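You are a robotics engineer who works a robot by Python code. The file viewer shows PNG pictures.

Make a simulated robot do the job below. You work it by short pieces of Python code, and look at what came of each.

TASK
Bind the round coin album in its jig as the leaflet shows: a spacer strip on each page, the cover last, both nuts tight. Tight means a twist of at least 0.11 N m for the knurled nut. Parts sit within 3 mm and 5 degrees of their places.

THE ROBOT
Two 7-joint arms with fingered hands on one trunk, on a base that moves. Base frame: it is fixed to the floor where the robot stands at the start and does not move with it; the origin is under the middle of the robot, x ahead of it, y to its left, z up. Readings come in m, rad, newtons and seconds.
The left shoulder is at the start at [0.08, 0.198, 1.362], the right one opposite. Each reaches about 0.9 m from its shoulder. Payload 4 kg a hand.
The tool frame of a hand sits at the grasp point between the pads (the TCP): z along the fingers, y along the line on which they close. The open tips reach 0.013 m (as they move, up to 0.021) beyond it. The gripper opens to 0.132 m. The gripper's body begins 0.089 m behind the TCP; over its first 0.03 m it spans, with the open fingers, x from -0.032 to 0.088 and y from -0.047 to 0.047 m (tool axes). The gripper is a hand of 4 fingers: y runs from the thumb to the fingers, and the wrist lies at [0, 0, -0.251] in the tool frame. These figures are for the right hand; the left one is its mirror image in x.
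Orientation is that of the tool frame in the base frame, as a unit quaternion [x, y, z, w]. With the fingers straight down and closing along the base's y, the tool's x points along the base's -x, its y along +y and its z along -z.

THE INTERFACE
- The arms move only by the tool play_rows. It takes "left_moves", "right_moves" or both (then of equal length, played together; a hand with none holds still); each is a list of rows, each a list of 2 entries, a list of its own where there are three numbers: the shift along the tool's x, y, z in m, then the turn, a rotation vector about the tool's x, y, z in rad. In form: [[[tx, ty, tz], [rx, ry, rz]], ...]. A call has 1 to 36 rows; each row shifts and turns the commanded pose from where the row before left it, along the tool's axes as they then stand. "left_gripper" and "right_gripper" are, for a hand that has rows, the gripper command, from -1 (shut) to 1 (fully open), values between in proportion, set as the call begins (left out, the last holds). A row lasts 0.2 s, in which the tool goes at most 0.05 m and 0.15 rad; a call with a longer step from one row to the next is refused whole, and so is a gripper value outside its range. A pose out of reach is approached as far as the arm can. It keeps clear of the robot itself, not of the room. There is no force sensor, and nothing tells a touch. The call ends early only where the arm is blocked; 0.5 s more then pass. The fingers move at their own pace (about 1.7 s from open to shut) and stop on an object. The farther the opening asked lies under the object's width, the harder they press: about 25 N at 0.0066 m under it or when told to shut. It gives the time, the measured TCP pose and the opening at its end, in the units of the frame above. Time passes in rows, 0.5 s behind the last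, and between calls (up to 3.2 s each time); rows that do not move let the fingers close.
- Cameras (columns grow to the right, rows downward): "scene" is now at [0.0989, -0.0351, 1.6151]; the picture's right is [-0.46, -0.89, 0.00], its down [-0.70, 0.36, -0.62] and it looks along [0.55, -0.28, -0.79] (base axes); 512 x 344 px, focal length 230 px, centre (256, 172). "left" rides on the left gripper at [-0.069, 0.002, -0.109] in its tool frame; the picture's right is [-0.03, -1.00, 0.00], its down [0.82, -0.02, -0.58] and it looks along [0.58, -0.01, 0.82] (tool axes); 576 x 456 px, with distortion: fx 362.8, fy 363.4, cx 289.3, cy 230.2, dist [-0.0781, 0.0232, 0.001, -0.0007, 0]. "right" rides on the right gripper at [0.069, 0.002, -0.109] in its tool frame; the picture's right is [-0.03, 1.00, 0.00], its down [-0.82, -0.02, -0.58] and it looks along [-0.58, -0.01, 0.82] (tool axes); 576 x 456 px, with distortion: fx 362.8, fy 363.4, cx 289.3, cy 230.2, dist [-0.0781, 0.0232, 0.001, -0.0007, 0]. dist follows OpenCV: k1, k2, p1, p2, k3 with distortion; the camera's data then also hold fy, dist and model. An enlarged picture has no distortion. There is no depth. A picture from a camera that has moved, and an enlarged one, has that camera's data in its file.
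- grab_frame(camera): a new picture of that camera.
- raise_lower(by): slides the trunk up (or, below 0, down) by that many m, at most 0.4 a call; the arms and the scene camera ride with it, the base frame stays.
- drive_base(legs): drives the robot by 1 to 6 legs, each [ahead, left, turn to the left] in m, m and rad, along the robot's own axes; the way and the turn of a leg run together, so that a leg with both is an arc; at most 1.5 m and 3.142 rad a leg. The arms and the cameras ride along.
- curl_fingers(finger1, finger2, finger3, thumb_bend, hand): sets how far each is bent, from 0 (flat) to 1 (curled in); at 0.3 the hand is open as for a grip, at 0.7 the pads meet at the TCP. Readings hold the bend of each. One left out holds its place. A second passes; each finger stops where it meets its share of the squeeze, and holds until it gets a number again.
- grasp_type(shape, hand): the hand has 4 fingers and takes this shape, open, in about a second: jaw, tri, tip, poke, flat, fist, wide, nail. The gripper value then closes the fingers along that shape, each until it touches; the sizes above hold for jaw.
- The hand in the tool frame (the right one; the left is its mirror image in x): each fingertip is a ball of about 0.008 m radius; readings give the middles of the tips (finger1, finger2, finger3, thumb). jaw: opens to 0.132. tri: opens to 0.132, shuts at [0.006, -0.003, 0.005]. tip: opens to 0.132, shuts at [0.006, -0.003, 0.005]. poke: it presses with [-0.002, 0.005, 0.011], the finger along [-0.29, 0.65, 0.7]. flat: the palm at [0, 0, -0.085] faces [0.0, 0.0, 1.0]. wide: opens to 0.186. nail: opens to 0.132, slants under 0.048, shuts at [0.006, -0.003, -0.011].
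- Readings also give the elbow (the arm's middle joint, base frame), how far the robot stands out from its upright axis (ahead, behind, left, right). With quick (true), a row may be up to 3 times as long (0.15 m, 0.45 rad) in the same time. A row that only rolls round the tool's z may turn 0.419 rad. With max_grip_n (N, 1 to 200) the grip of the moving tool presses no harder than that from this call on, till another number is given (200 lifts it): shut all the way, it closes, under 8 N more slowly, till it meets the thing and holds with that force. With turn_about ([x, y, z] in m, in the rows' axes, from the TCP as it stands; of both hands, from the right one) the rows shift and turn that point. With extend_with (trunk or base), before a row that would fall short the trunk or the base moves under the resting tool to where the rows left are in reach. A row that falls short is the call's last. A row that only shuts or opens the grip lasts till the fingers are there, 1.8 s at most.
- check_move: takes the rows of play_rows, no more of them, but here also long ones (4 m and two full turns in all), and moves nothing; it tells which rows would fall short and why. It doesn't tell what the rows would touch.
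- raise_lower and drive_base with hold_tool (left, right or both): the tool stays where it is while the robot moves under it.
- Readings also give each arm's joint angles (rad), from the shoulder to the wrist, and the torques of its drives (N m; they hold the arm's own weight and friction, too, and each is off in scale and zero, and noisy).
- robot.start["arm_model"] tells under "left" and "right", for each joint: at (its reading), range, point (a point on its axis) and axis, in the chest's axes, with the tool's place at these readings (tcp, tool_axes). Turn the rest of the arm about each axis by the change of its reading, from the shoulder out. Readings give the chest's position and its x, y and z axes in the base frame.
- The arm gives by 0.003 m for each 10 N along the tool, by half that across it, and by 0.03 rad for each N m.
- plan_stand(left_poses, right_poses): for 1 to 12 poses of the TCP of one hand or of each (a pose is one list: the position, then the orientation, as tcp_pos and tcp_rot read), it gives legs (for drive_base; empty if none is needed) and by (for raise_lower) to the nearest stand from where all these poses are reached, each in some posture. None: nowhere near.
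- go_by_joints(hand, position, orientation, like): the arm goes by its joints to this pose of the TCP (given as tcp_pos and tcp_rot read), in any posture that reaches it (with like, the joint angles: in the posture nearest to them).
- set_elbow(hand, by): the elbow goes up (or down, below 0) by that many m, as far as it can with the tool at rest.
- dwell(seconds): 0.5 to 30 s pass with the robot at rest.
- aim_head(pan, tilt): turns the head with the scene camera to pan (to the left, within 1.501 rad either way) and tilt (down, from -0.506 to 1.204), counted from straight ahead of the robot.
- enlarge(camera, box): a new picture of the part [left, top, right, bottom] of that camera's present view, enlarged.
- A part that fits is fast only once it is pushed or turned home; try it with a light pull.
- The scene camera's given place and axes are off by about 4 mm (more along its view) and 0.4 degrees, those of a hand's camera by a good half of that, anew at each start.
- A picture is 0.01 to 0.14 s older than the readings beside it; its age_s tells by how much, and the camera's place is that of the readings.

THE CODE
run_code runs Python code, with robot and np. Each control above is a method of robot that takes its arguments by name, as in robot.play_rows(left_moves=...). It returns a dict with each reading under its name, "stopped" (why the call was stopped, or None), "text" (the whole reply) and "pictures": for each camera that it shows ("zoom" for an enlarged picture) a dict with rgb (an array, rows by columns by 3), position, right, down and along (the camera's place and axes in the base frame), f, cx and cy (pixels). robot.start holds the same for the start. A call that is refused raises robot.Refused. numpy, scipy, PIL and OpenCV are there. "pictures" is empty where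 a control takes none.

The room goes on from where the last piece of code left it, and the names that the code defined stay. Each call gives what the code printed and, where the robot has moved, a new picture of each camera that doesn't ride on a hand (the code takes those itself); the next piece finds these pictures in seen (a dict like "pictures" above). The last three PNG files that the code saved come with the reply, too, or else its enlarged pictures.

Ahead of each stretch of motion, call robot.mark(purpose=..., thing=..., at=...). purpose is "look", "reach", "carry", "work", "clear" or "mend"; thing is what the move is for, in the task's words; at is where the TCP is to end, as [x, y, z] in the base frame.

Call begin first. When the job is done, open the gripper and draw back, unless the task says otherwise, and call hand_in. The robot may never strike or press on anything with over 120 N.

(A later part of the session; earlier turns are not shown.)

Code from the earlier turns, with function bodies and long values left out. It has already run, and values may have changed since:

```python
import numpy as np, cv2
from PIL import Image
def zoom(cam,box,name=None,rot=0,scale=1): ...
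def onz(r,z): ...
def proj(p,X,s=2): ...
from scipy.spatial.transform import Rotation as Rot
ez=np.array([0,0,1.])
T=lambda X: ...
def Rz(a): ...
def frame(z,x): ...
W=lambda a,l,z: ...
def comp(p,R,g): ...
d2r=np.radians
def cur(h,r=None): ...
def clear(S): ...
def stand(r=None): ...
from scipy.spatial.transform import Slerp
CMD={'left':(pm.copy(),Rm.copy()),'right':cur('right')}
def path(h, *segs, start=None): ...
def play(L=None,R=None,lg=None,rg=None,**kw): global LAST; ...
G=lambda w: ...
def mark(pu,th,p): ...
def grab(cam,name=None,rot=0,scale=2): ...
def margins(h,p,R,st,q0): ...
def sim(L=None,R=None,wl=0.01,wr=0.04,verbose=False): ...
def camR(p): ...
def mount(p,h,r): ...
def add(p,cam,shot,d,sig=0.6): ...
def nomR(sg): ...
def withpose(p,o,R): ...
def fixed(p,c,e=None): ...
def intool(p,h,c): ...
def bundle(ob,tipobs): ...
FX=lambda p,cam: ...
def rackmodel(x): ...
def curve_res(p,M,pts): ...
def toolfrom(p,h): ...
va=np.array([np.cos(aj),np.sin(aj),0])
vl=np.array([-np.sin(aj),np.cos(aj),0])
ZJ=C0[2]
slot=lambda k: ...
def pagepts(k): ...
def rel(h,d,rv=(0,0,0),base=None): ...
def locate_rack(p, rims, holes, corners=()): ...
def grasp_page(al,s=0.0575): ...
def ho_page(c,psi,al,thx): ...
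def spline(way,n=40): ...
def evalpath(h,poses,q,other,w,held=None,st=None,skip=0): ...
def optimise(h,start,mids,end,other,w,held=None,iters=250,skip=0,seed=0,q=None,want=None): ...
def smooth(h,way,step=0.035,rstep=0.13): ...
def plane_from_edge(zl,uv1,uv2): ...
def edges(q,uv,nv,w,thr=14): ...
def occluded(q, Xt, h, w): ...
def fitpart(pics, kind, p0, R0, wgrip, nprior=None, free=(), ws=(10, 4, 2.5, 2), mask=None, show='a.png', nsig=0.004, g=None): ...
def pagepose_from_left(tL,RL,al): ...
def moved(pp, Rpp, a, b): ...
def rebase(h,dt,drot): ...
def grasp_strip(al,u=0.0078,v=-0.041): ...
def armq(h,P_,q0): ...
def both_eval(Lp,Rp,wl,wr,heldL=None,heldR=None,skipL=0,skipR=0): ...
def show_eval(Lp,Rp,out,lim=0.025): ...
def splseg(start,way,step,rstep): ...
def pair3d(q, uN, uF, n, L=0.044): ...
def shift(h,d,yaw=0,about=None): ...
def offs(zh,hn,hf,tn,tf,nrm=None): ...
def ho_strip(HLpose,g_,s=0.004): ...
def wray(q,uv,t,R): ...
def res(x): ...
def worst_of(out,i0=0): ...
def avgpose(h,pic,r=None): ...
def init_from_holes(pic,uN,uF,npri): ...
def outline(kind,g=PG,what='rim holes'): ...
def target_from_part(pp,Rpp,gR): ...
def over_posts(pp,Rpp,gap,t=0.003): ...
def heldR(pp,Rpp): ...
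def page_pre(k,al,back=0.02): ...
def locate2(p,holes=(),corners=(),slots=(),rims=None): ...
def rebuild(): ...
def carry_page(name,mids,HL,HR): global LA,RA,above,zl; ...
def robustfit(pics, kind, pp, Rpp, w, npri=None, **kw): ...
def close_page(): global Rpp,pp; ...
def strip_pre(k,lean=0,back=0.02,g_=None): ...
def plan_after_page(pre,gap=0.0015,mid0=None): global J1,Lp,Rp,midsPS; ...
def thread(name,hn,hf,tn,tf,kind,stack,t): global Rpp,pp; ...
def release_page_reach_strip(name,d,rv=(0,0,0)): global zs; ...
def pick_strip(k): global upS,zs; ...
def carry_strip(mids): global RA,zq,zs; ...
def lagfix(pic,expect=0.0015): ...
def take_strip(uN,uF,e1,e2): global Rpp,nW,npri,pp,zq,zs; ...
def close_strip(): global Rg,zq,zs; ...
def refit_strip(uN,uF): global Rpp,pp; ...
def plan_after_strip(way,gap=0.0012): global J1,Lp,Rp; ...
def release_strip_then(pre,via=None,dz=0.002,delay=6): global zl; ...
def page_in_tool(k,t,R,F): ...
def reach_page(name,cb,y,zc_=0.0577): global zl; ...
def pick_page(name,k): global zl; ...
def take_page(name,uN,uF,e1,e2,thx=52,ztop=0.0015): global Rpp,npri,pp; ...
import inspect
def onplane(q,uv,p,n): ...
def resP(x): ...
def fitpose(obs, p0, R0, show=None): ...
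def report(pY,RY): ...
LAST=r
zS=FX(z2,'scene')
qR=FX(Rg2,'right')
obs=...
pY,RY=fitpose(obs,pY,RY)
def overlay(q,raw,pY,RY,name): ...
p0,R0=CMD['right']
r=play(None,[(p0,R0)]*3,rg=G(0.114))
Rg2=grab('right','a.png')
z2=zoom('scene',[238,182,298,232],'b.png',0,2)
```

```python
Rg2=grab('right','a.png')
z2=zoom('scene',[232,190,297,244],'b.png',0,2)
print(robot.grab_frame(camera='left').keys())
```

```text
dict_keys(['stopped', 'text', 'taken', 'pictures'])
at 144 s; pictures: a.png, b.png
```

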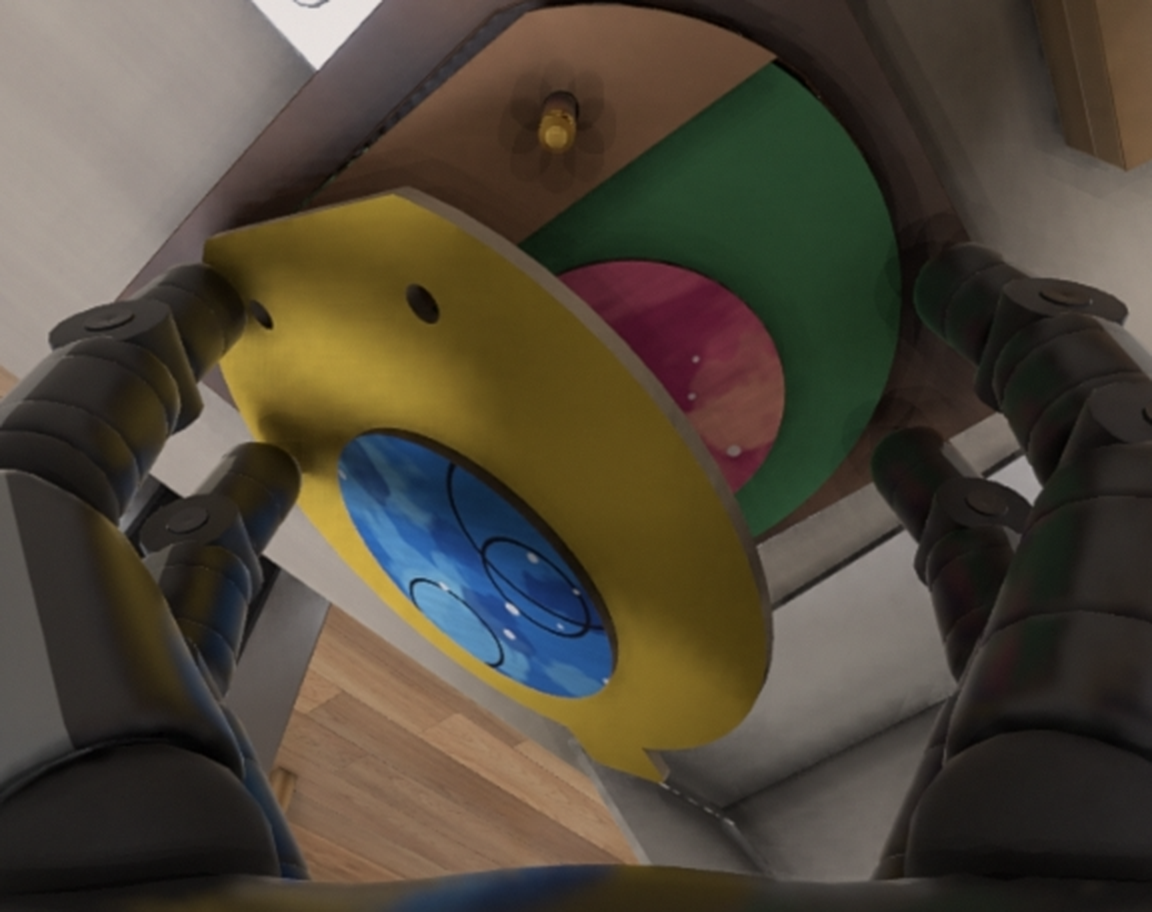

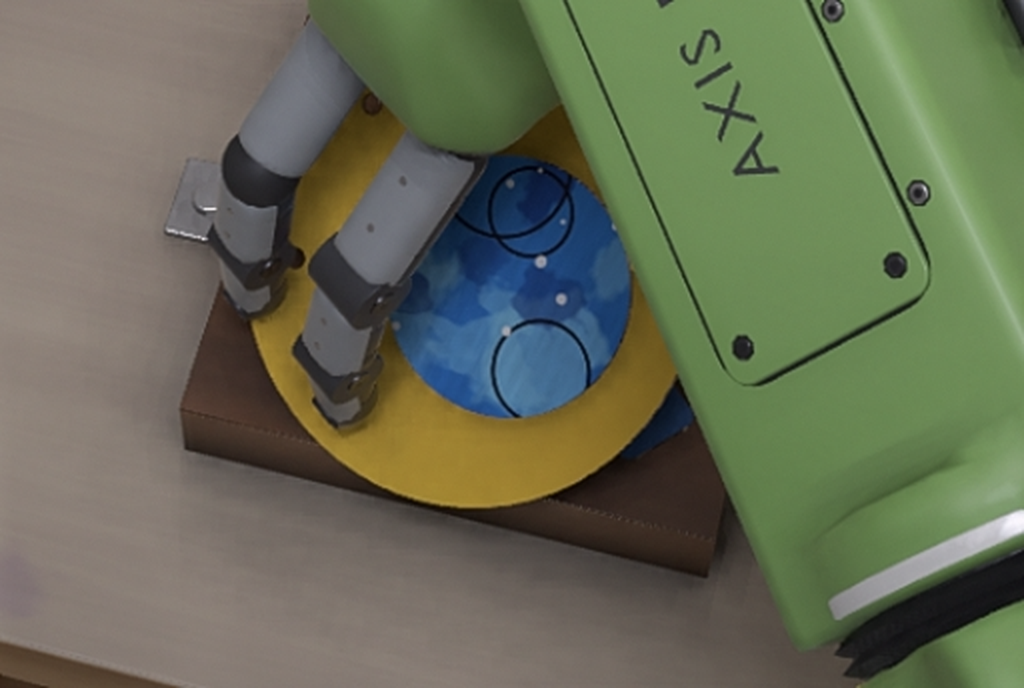

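```python
zS=FX(z2,'scene');qR=FX(Rg2,'right')
obs=[(zS,'hN',(295,258)),(zS,'hF',(372,103)),(qR,'hF',(422,303)),(qR,'hN',(259,314))]+[(zS,'rim',u) for u in[(256,335),(290,408),(350,468),(420,500),(480,507),(560,490),(630,442),(675,380)]]
obs+=[(qR,'rim',u) for u in[(470,233),(560,295),(660,400),(735,520),(768,640),(735,730),(235,402),(330,546),(450,652)]]+[(qR,'flat',u) for u in[(230,236),(370,200)]]
R0=Rot.from_rotvec(np.cross(RY[:,2],ez)*0.4).as_matrix()@RY
pY,RY=fitpose(obs,pY+[-0.02,0,-0.015],R0);report(pY,RY)
overlay(qR,Rg2,pY,RY,'a.png');overlay(zS,z2,pY,RY,'b.png')
pt,Rt=cur('right')
for f in LAST['right_fingertips']:print('tip in page frame',np.round(RY.T@(pt+Rt@np.array(f)-pY),4))
print('u,v,n in T',[np.round([RY[:,i]@va,RY[:,i]@vl,RY[2,i]],3) for i in range(3)])
for uv in[(183,410),(722,533)]:print('jig corner',T(onz(zS,*uv,ZJ)) if False else T(onplane(zS,uv,np.array([0,0,ZJ]),ez)))
for uv in[(0,641),(240,686)]:print('table edge',T(onplane(zS,uv,np.array([0,0,0.8]),ez)))
```

```text
res [ 0.   0.1  0.1  0.3  0.2  0.2  0.2  0.3  0.4 -0.  -0.1 -0.   0.  -0.1 -0.  -0.2  0.  -0.3 -0.2  0.1  0.4 -0.1  0.2 -0.5  0.4  0.4  0.1]
origin [ 0.5941 -0.012   0.8604] centre T [-0.0299  0.0053  0.8619] tilt 35.22469240920349 normal tool [-0.1546 -0.5607 -0.8135]
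30 T [0.0118 0.0461 0.8762] tool [ 0.0438 -0.0182 -0.0252]
60 T [0.0213 0.0197 0.8897] tool [ 0.0288  0.0055 -0.0387]
90 T [ 0.0173 -0.0105  0.8954] tool [ 0.0024  0.0209 -0.0443]
120 T [ 0.0008 -0.0366  0.8919] tool [-0.0283  0.024  -0.0406]
150 T [-0.0238 -0.0515  0.8801] tool [-0.055   0.0139 -0.0286]
180 T [-0.0498 -0.0513  0.8631] tool [-0.0708 -0.0067 -0.0114]
210 T [-0.0703 -0.0359  0.8456] tool [-0.0712 -0.0322  0.0063]
240 T [-0.0798 -0.0096  0.8321] tool [-0.0562 -0.0559  0.0197]
270 T [-0.0758  0.0206  0.8264] tool [-0.0298 -0.0713  0.0254]
300 T [-0.0593  0.0467  0.8299] tool [ 0.0008 -0.0744  0.0217]
330 T [-0.0348  0.0616  0.8417] tool [ 0.0276 -0.0643  0.0096]
tN in page frame [ 0.0034 -0.0082 -0.0035]
tF in page frame [-0.0118  0.026  -0.0269]
tip in page frame [ 0.0374  0.0695 -0.0685]
tip in page frame [ 0.071   0.0584 -0.0632]
tip in page frame [ 0.0312 -0.0402  0.0103]
tip in page frame [-0.0036 -0.0302  0.004 ]
u,v,n in T [array([-0.342, -0.939,  0.037]), array([ 0.775, -0.26 ,  0.576]), array([-0.531,  0.226,  0.817])]
jig corner [-0.0703  0.0683  0.8252]
jig corner [-0.0685 -0.0699  0.8252]
table edge [-0.1304  0.0993  0.8   ]
table edge [-0.1264  0.0381  0.8   ]
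at 144 s; pictures: a.png, b.png
```

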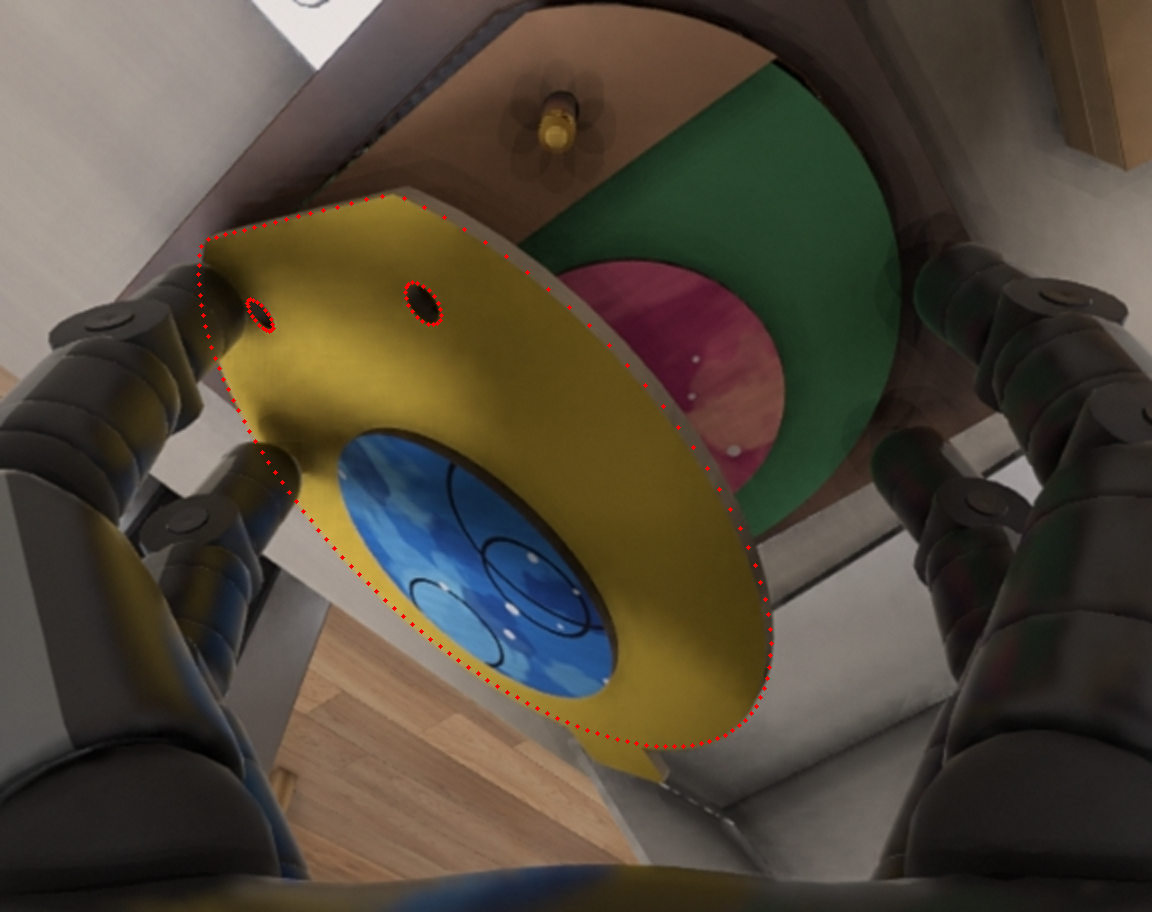

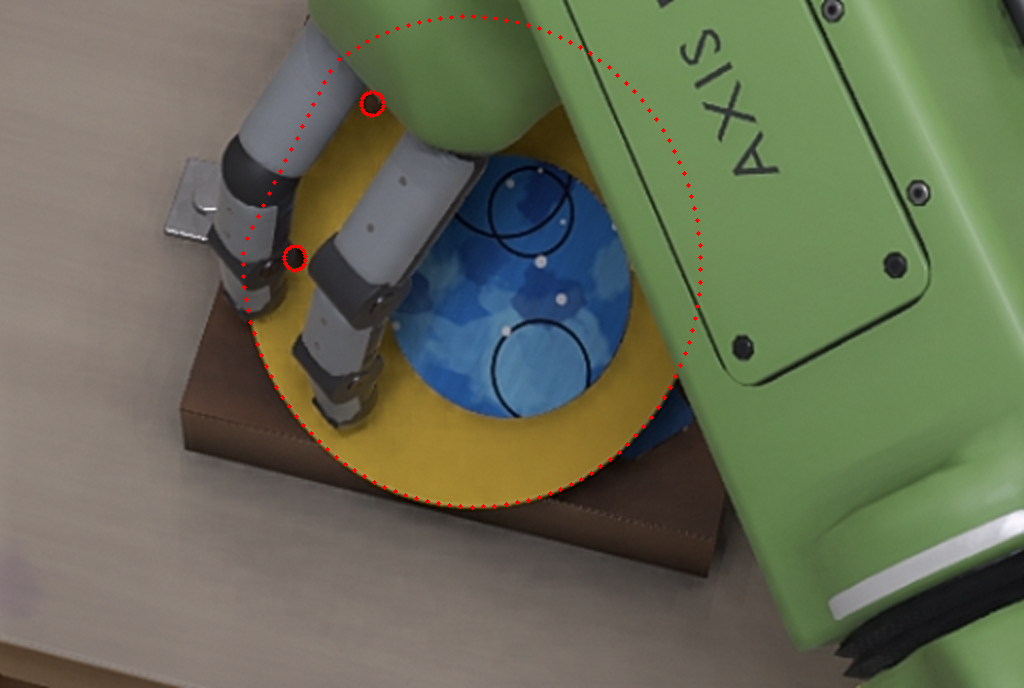

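```python
p0,R0=CMD['right']
n=RY[:,2];ups=ez-n*n[2];ups/=np.linalg.norm(ups)
P1=p0+ups*0.009;P2=P1+ez*0.018+va*0.002
mark('mend','yellow page',P2)
rows=[(p0+ups*0.003*i,R0) for i in(1,2,3)]+[(P1+(P2-P1)*i/7,R0) for i in range(1,8)]
r=play(None,rows)
Rg2=grab('right','a.png')
z2=zoom('scene',[232,190,297,244],'b.png',0,2)
```

```text
right T [ 0.007  -0.0042  0.8752] err mm [-0.7 -1.7  2.5] deg [-0.06 -0.18 -0.22] w 0.1144 q [-0.569, -0.04, 1.309, 0.56, 2.288, 2.321, -2.717]
t 146.6 chest [0.1326, 0.0164, 1.2672]
at 147 s; pictures: scene, a.png, b.png
```

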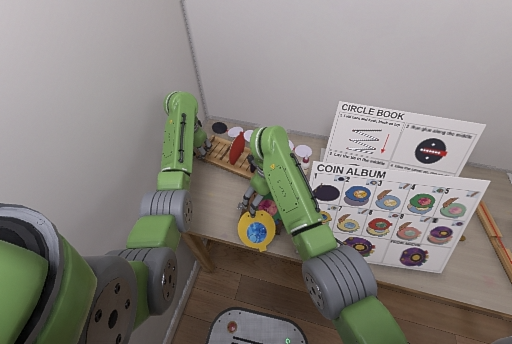

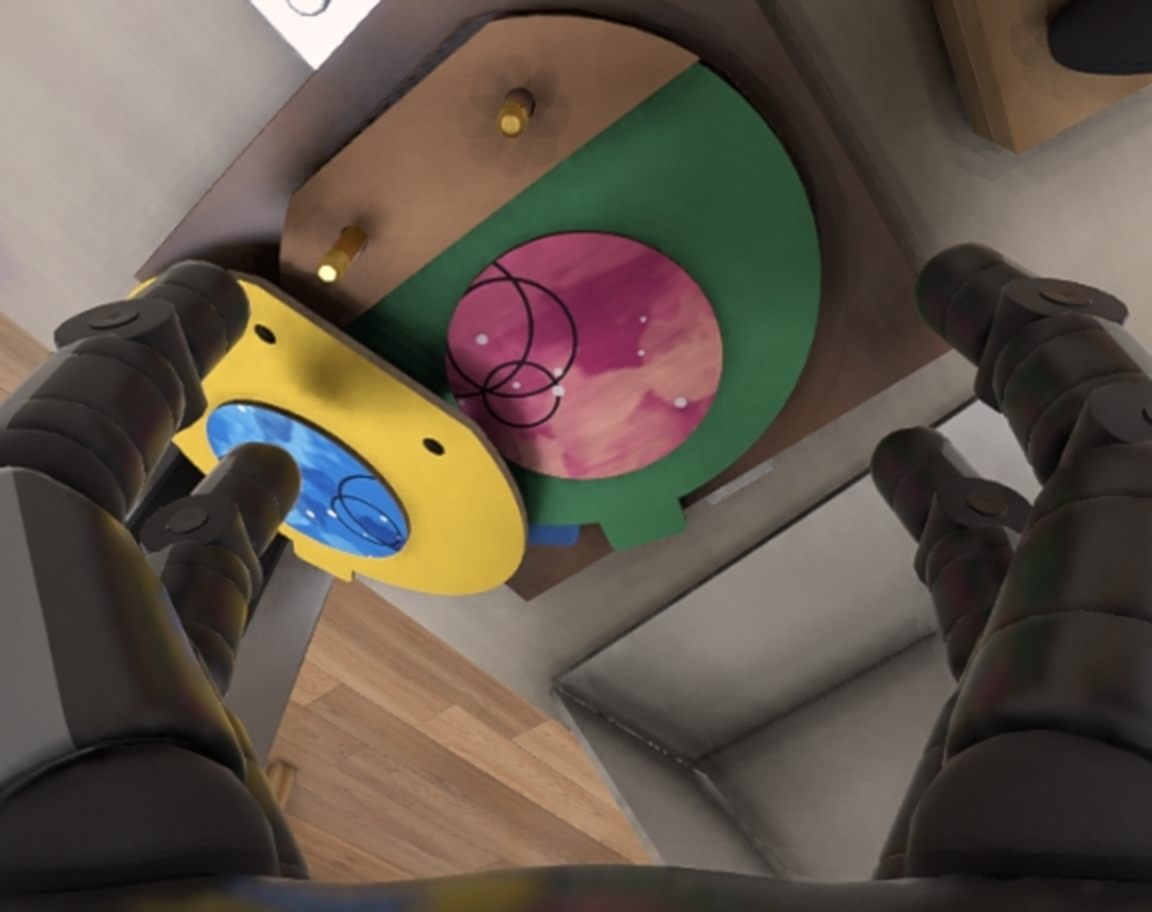

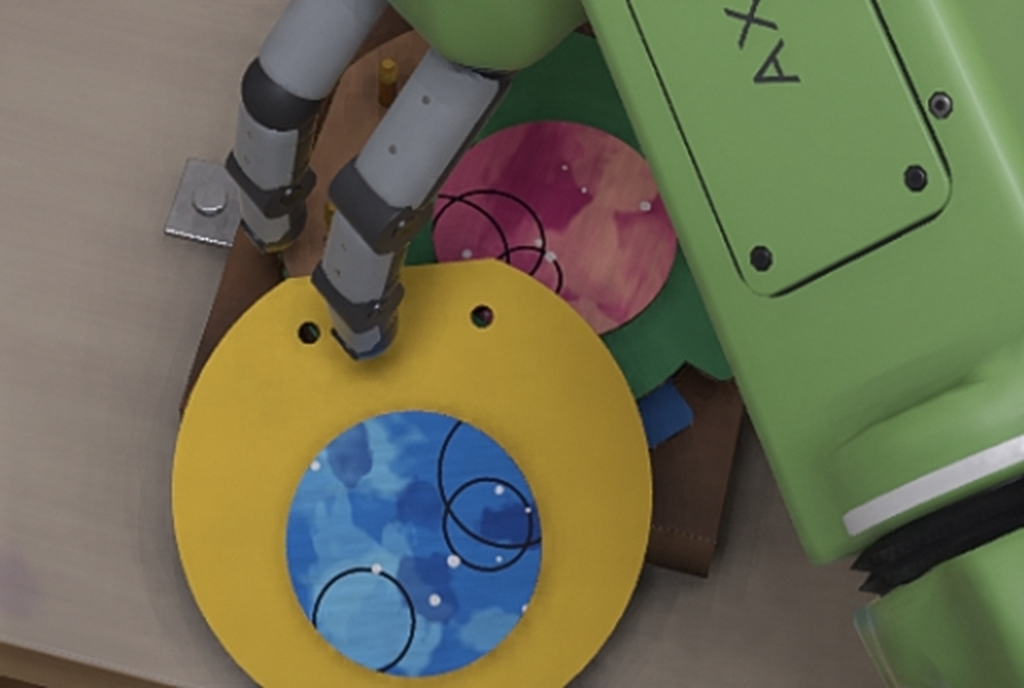

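```python
Rg2=grab('right','a.png')
z2=zoom('scene',[224,200,300,262],'b.png',0,2)
z3=zoom('right',[70,120,290,310],'c.png',0,2)
```

```text
at 147 s; pictures: a.png, b.png, c.png
```

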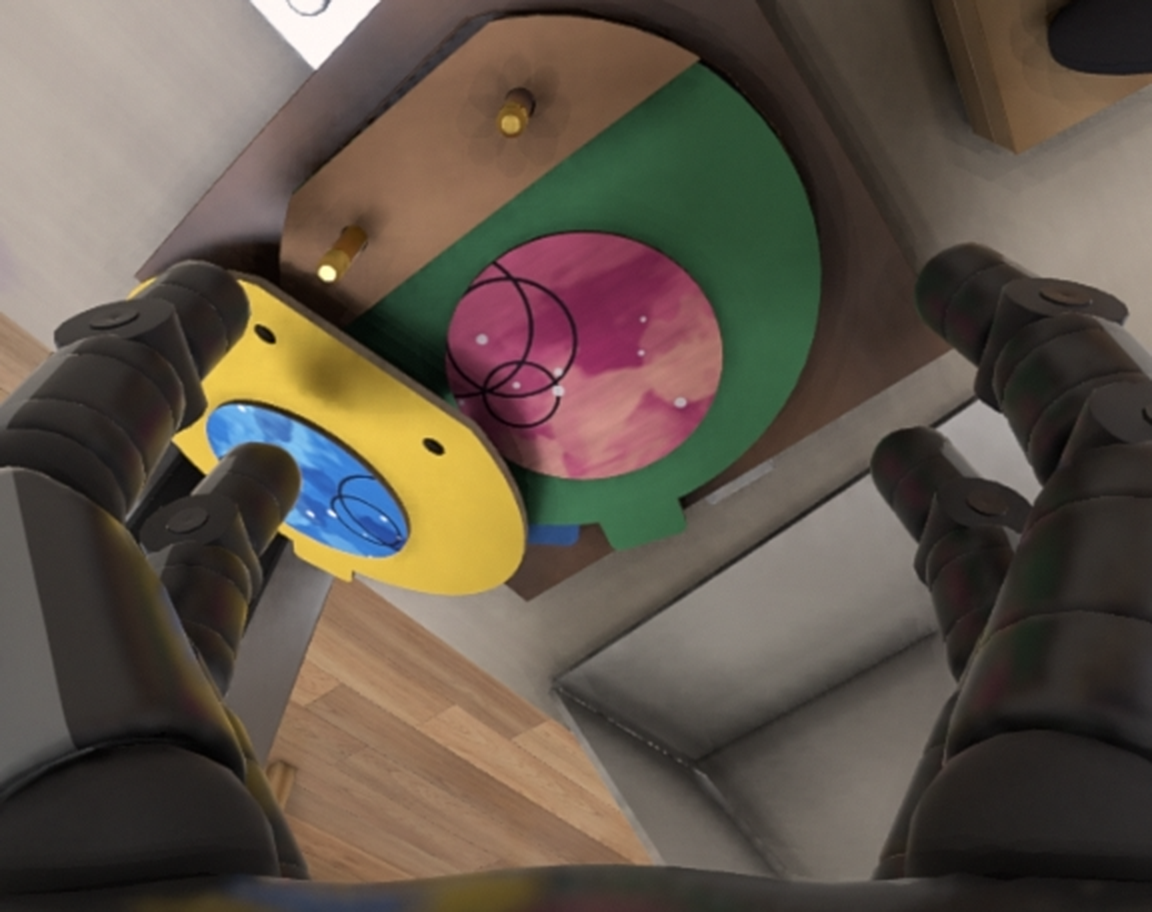

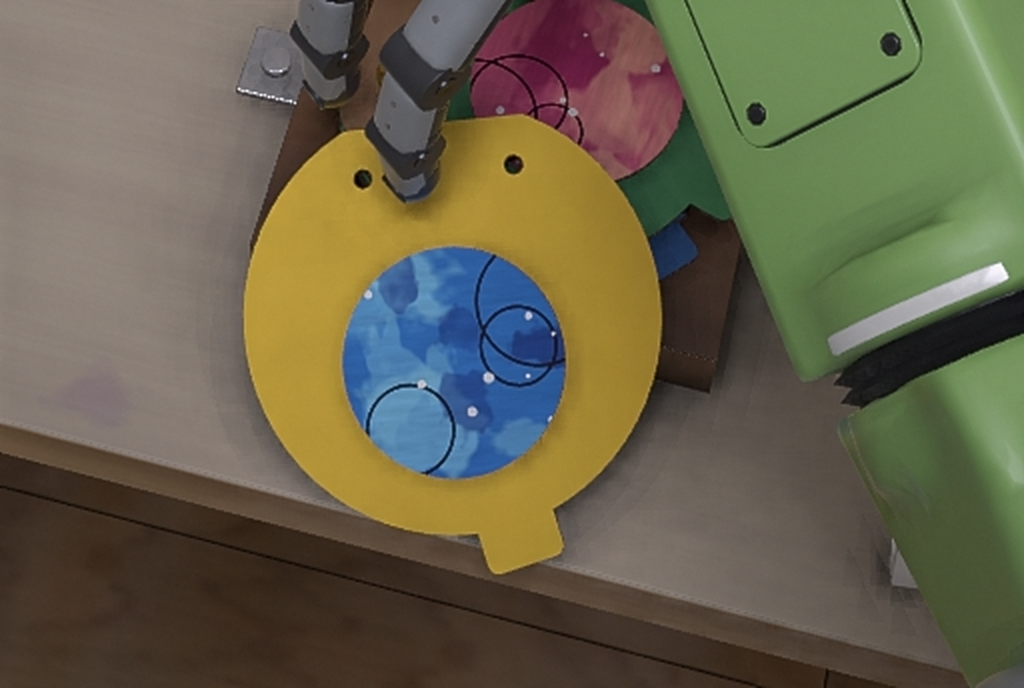

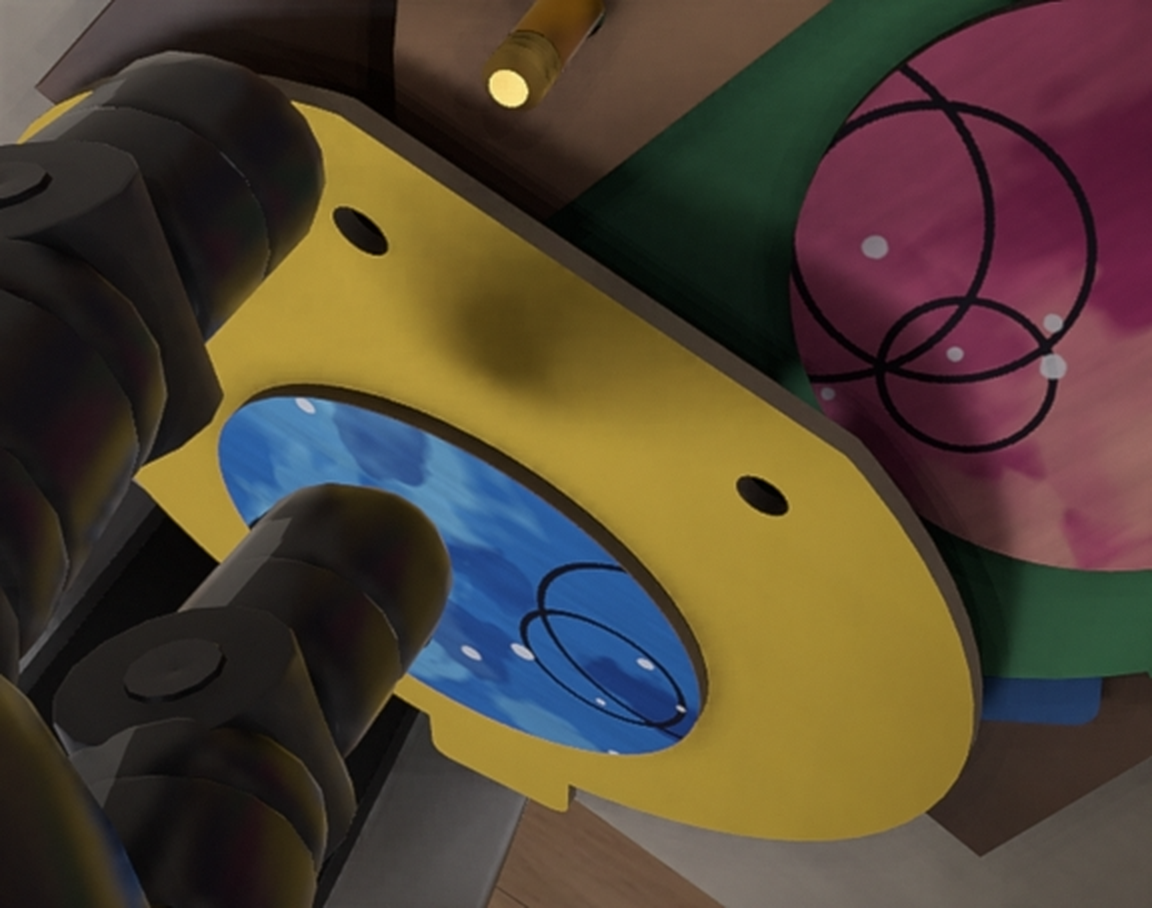

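```python
zS=FX(z2,'scene');qR=FX(Rg2,'right');qZ=FX(z3,'right')
obs=[(zS,'hN',(362,179)),(zS,'hF',(514,164)),(qZ,'hN',(360,231)),(qZ,'hF',(762,496))]+[(zS,'rim',u) for u in[(300,162),(258,235),(244,320),(268,425),(330,495),(420,532),(600,472),(648,392),(661,310),(640,218),(580,148)]]
obs+=[(qZ,'rim',u) for u in[(900,515),(955,615),(972,700),(950,790),(870,836),(760,838),(640,815),(170,512)]]+[(qZ,'flat',u) for u in[(400,158),(800,423)]]
R0=Rot.from_rotvec(-vl*np.radians(27)).as_matrix()@Rz(np.radians(-75))@np.c_[-vl,va,ez]
pY,RY=fitpose(obs,W(-0.05,0.01,0.845),R0)
def report(pY,RY,step=15):
    print('origin',pY,'centre T',T(pY+RY[:,0]*0.04),'tilt',np.degrees(np.arccos(RY[2,2])))
    for t in np.radians(np.arange(30,331,step)):
        X_=pY+RY@np.array([0.04-0.06*np.cos(t),0.06*np.sin(t),-0.00125]);print(int(round(np.degrees(t))),'T',np.round(T(X_),4))
    print('u,v,n in T',[np.round([RY[:,i]@va,RY[:,i]@vl,RY[2,i]],3) for i in range(3)])
report(pY,RY)
overlay(qZ,z3,pY,RY,'a.png');overlay(zS,z2,pY,RY,'b.png')
for uv in[(478,535),(492,572),(563,553),(553,510)]:
    P_=onplane(zS,uv,pY,RY[:,2]);u=RY.T@(P_-pY);print('tab',T(P_),np.degrees(np.arctan2(u[1],0.04-u[0])),np.hypot(u[1],0.04-u[0]))
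for uv in[(0,421),(300,503),(600,575),(940,664)]:print('table edge',T(onplane(zS,uv,np.array([0,0,0.8]),ez)))
```

```text
res [ 0.7 -0.3  0.2  0.2 -0.5 -0.6 -0.4 -0.3 -1.5 -0.5 -0.2 -1.2 -0.9 -0.4 -0.2  0.2  0.  -0.6  0.4 -0.7 -0.7 -0.4 -0.8 -0.6 -0.1 -0.5  1.1  0.4 -0.1]
origin [ 0.5624 -0.0255  0.8423] centre T [-0.0764  0.0076  0.8262] tilt 25.62523136117343
30 T [-0.0231 -0.0051  0.8508]
45 T [-0.0281 -0.0198  0.849 ]
60 T [-0.0363 -0.0327  0.8456]
75 T [-0.0473 -0.0428  0.8407]
90 T [-0.0601 -0.0495  0.8348]
105 T [-0.0741 -0.0523  0.8283]
120 T [-0.0882 -0.0511  0.8215]
135 T [-0.1014 -0.0458  0.815 ]
150 T [-0.1129 -0.0369  0.8091]
165 T [-0.1218 -0.025   0.8044]
180 T [-0.1277 -0.0108  0.8011]
195 T [-0.13    0.0046  0.7994]
210 T [-0.1286  0.0202  0.7994]
225 T [-0.1236  0.0349  0.8012]
240 T [-0.1153  0.0478  0.8047]
255 T [-0.1044  0.0579  0.8095]
270 T [-0.0915  0.0646  0.8154]
285 T [-0.0776  0.0674  0.8219]
300 T [-0.0635  0.0662  0.8287]
315 T [-0.0503  0.0609  0.8352]
330 T [-0.0388  0.052   0.8411]
u,v,n in T [array([-0.864, -0.306, -0.401]), array([ 0.262, -0.951,  0.162]), array([-0.431,  0.035,  0.902])]
tab [-0.1281 -0.0136  0.8023] 177.4413773219234 0.06082039716034758
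tab [-0.136  -0.0196  0.7988] 175.3166204707512 0.07108537946594061
tab [-0.1275 -0.0378  0.8035] 158.75627058593153 0.07204847268243487
tab [-0.118  -0.0326  0.8079] 156.3192552819289 0.060660555806010395
table edge [-0.1296  0.128   0.8   ]
table edge [-0.1311  0.0375  0.8   ]
table edge [-0.1298 -0.049   0.8   ]
table edge [-0.1303 -0.144   0.8   ]
at 147 s; pictures: a.png, b.png
```

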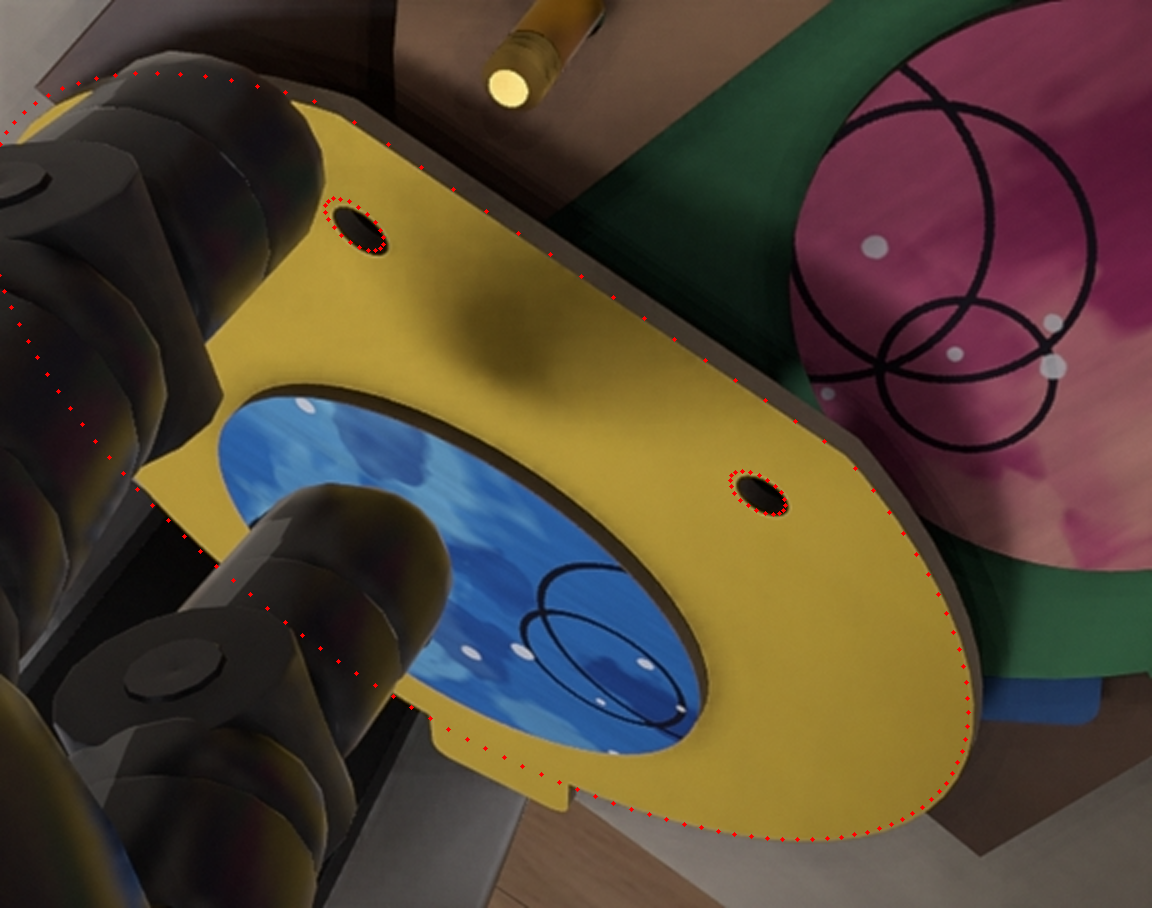

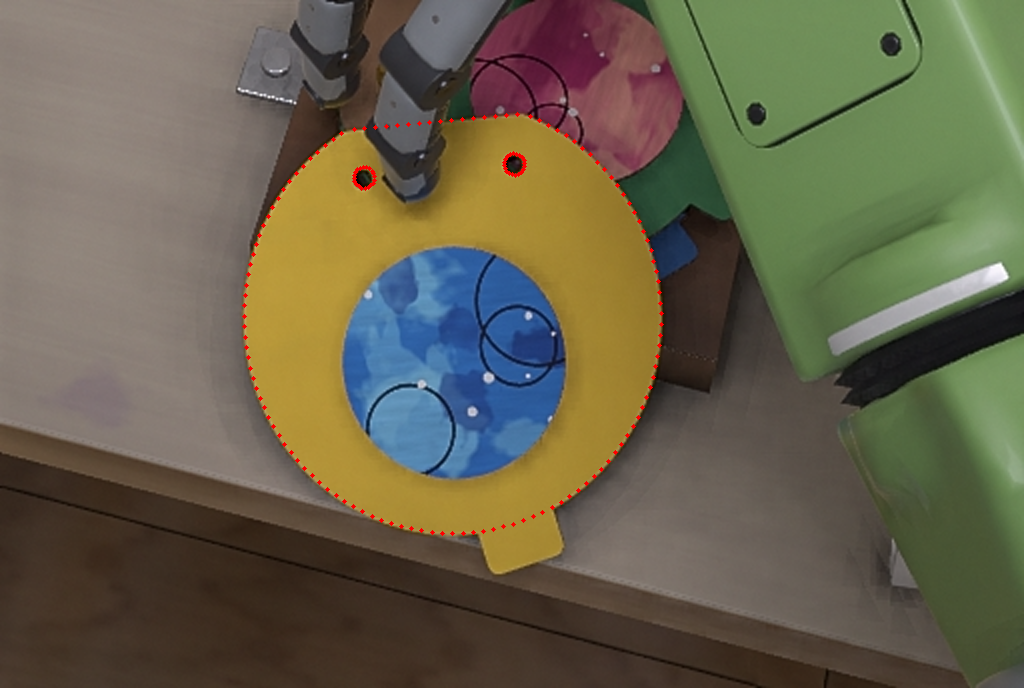

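```python
def gRf(thx,ztop): return (np.array([0.04,0,ztop]),frame(-ez,np.array([-np.sin(d2r(thx)),np.cos(d2r(thx)),0])))
def jigdist(P):
    t=T(P);d=np.maximum(np.abs([t[0],t[1]])-0.0695,0);return np.sqrt(d@d+max(t[2]-ZJ,0)**2)
for thx in(50,54,57,60,64):
    B=comp(pY,RY,gRf(thx,0.0035));o=[]
    for w in(0.124,0.106):
        o.append([(round((jigdist(B[0]+B[1]@[x,s*(w/2+0.008),0.005])-0.008)*1e3,1)) for x,s in((0.018,1),(-0.018,1),(-0.018,-1),(0.018,-1))])
    print(thx,o,'f2 z',(B[0]+B[1]@[-0.018,0.07,0.005])[2],margins('right',*B,stand(),LAST['right_joint angles']))
B=comp(pY,RY,gRf(57,0.0035));B1=rel('right',[0,0,-0.028],base=B)
c0=CMD['right'];mid=((c0[0]+B1[0])/2+0.022*ez,Slerp([0,1],Rot.from_matrix([c0[1],B1[1]]))(0.5).as_matrix())
Rp=splseg(c0,[mid,B1],0.015,0.12);sim(None,Rp,wr=0.124)
for P_ in Rp:
    tips=[P_[0]+P_[1]@[x,s*0.07,0.005] for x,s in((0.018,1),(-0.018,1),(-0.018,-1),(0.018,-1))]
    print([round((t-pY)@RY[:,2],3) for t in tips],[round(t[2],3) for t in tips])
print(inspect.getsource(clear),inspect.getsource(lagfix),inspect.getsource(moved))
```

```text
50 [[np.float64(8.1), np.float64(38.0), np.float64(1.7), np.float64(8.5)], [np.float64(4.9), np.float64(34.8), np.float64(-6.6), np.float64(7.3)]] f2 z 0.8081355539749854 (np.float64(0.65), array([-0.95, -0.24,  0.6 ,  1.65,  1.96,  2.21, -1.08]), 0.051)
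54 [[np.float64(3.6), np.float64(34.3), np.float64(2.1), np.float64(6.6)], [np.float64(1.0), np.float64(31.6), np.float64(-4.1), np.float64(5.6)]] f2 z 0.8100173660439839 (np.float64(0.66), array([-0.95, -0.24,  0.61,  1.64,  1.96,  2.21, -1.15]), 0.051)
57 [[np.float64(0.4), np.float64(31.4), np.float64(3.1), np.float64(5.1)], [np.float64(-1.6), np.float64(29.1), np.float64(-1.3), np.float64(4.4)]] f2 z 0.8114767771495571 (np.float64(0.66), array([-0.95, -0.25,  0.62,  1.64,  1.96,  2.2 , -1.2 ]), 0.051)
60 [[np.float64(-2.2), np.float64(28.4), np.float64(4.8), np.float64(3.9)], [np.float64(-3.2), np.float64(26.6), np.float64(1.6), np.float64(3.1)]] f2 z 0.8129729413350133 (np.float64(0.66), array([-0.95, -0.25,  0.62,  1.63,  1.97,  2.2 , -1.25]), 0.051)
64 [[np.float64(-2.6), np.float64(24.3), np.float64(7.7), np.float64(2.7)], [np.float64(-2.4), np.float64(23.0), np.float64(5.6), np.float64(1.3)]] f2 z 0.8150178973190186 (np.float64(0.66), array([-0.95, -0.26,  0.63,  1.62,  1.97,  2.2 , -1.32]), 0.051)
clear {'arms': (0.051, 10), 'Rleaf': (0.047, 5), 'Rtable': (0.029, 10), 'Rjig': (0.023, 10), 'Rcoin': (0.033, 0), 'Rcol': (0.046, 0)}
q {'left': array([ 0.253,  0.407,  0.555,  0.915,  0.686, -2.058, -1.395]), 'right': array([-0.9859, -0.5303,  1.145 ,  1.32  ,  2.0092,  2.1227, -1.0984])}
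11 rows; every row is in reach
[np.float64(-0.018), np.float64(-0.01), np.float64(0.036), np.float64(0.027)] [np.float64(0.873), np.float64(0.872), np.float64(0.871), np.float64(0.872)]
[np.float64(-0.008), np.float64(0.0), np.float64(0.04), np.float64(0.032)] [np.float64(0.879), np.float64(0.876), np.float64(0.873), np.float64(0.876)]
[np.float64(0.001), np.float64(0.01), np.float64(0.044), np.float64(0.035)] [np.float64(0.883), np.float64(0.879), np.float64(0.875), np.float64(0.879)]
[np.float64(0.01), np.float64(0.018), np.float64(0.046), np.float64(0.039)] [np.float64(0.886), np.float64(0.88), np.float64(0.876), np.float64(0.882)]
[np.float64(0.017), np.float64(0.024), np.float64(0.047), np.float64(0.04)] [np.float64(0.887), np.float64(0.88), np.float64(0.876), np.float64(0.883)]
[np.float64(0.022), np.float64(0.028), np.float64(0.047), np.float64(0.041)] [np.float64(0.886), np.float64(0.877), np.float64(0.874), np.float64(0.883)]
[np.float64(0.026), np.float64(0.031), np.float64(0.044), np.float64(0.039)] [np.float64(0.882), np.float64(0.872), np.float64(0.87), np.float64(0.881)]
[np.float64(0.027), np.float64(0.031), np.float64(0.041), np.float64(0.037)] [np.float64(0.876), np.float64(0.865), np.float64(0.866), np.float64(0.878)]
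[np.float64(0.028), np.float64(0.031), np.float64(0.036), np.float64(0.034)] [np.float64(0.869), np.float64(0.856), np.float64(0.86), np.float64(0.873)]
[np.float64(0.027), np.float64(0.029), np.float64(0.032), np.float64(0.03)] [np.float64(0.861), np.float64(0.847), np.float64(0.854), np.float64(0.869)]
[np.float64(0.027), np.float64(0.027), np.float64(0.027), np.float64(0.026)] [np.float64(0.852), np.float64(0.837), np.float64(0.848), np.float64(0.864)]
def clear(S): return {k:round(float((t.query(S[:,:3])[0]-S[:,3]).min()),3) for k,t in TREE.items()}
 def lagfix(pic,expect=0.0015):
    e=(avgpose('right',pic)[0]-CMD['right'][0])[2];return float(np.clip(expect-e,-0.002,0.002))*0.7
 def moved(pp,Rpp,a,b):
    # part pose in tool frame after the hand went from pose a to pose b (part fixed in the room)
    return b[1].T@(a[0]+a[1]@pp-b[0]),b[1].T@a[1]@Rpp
at 147 s; pictures: scene
```

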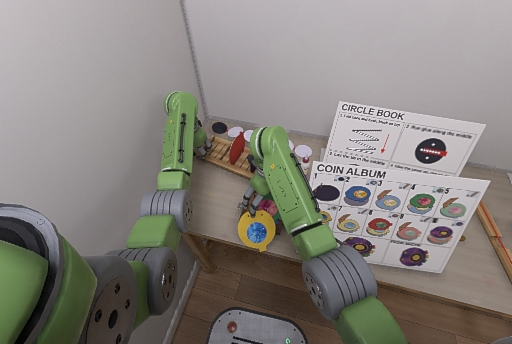

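```python
mark('mend','yellow page',B1[0])
r=play(None,Rp,rg=G(0.124))
Rg=grab('right');pa,Ra=avgpose('right',Rg)
pp=Ra.T@(pY-pa);Rpp=Ra.T@RY
pp,Rpp,g=robustfit([Rg],'page',pp,Rpp,0.124,Ra.T@RY[:,2],nsig=0.02);print('centre',pp+0.04*Rpp[:,0],'n',Rpp[:,2],'prior',Ra.T@(pY+0.04*RY[:,0]-pa),Ra.T@RY[:,2])
z2=zoom('scene',[224,200,300,262],'a.png',0,2)
```

```text
right T [-0.0898  0.0086  0.8582] err mm [ 0.2 -0.2  3.6] deg [-0.02 -0.21 -0.47] w 0.1244 q [-0.981, -0.55, 1.187, 1.297, 2.011, 2.114, -1.087]
t 149.3 chest [0.1312, 0.0167, 1.2663]
fit n [152] med res 0.4 inliers 0.88 {}
centre [-0.0006  0.0007  0.0323] n [ 0.0011 -0.0005 -1.    ] prior [-0.0011  0.0001  0.0346] [ 0.0042  0.0002 -1.    ]
at 149 s; pictures: scene, b.png, a.png
```

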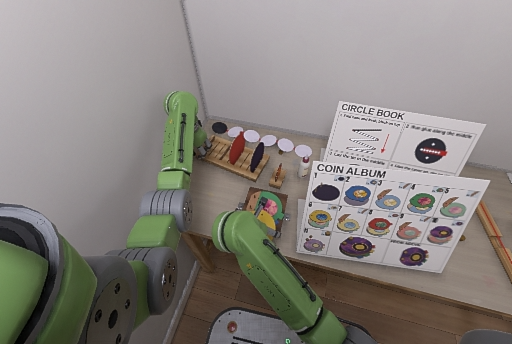

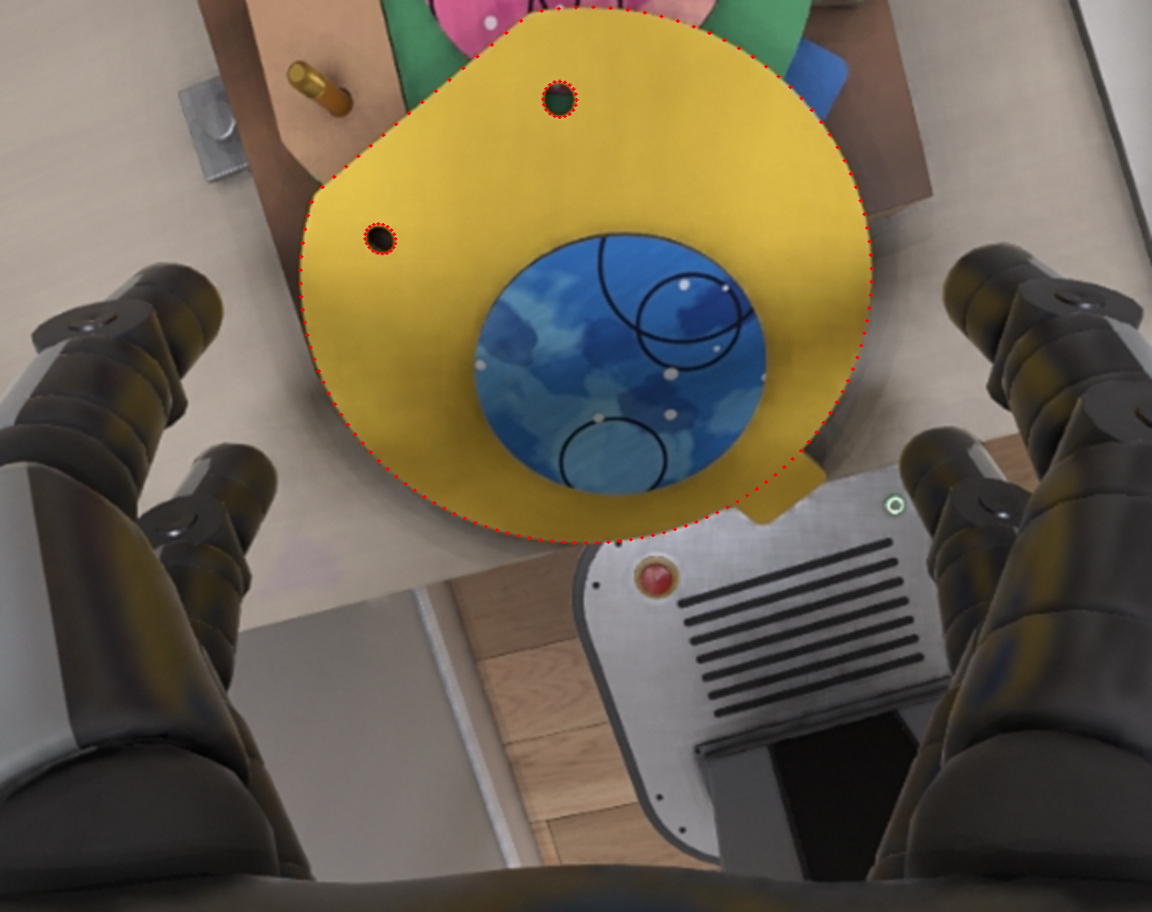

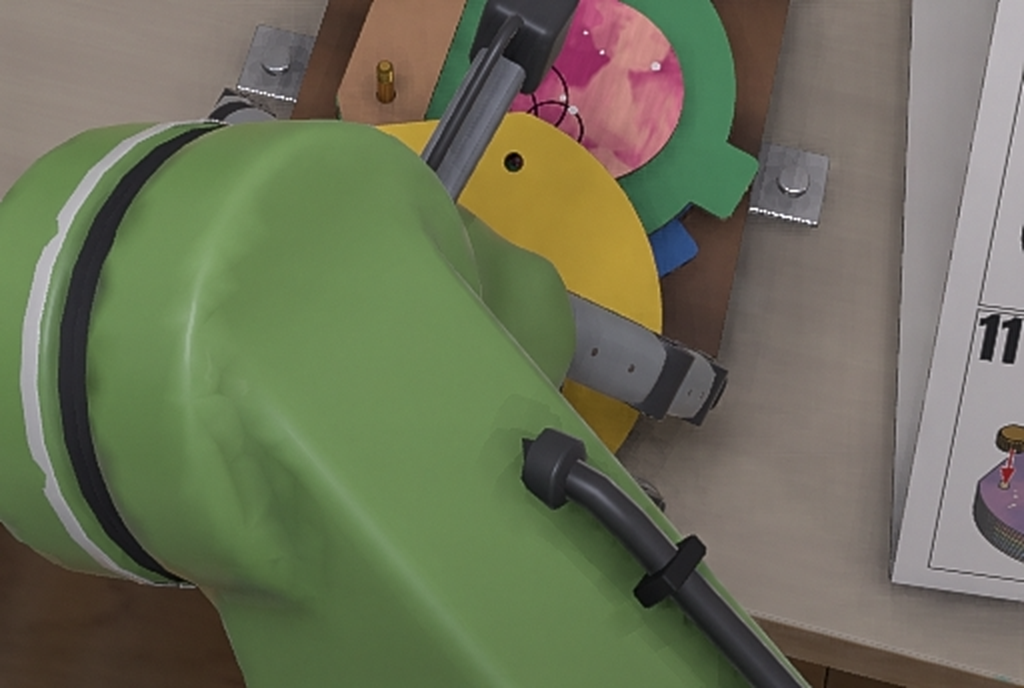

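```python
s0=CMD['right'];nW=Ra@Rpp[:,2]
Bn=target_from_part(pp,Rpp,gRf(57,0.003));B2=(Bn[0],Bn[1])
print(np.degrees(Rot.from_matrix(s0[1].T@Bn[1]).as_rotvec()),s0[1].T@(Bn[0]-s0[0]))
mark('mend','yellow page',B2[0])
r=play(None,path('right',([rel('right',[0,0,-0.012],base=B2)],0.009,0.1),([B2],0.005,0.1)))
Rg=grab('right');pp,Rpp=moved(pp,Rpp,s0,Bn);npri=avgpose('right',Rg)[1].T@nW
pp,Rpp,g=robustfit([Rg],'page',pp,Rpp,0.124,npri,nsig=0.01);c=pp+0.04*Rpp[:,0];print('centre',c,'n',Rpp[:,2],r['right_fingertips'])
```

```text
[-0.0304 -0.0609 -0.6903] [-0.0006  0.0007  0.0293]
right T [-0.0782  0.0061  0.8302] err mm [-0.6 -1.   2.3] deg [ 0.43  0.2  -0.06] w 0.1244 q [-0.944, -0.508, 1.107, 1.276, 2.084, 2.016, -1.058]
t 150.7 chest [0.1314, 0.0167, 1.2662]
fit n [156] med res 0.41 inliers 0.84 {}
centre [-0.0001  0.0001  0.0025] n [-0.0097 -0.002  -1.    ] [[0.0189, 0.0703, 0.0052], [-0.018, 0.0699, 0.0058], [-0.0175, -0.0705, 0.005], [0.0192, -0.0695, 0.0055]]
at 151 s; pictures: scene, b.png
```

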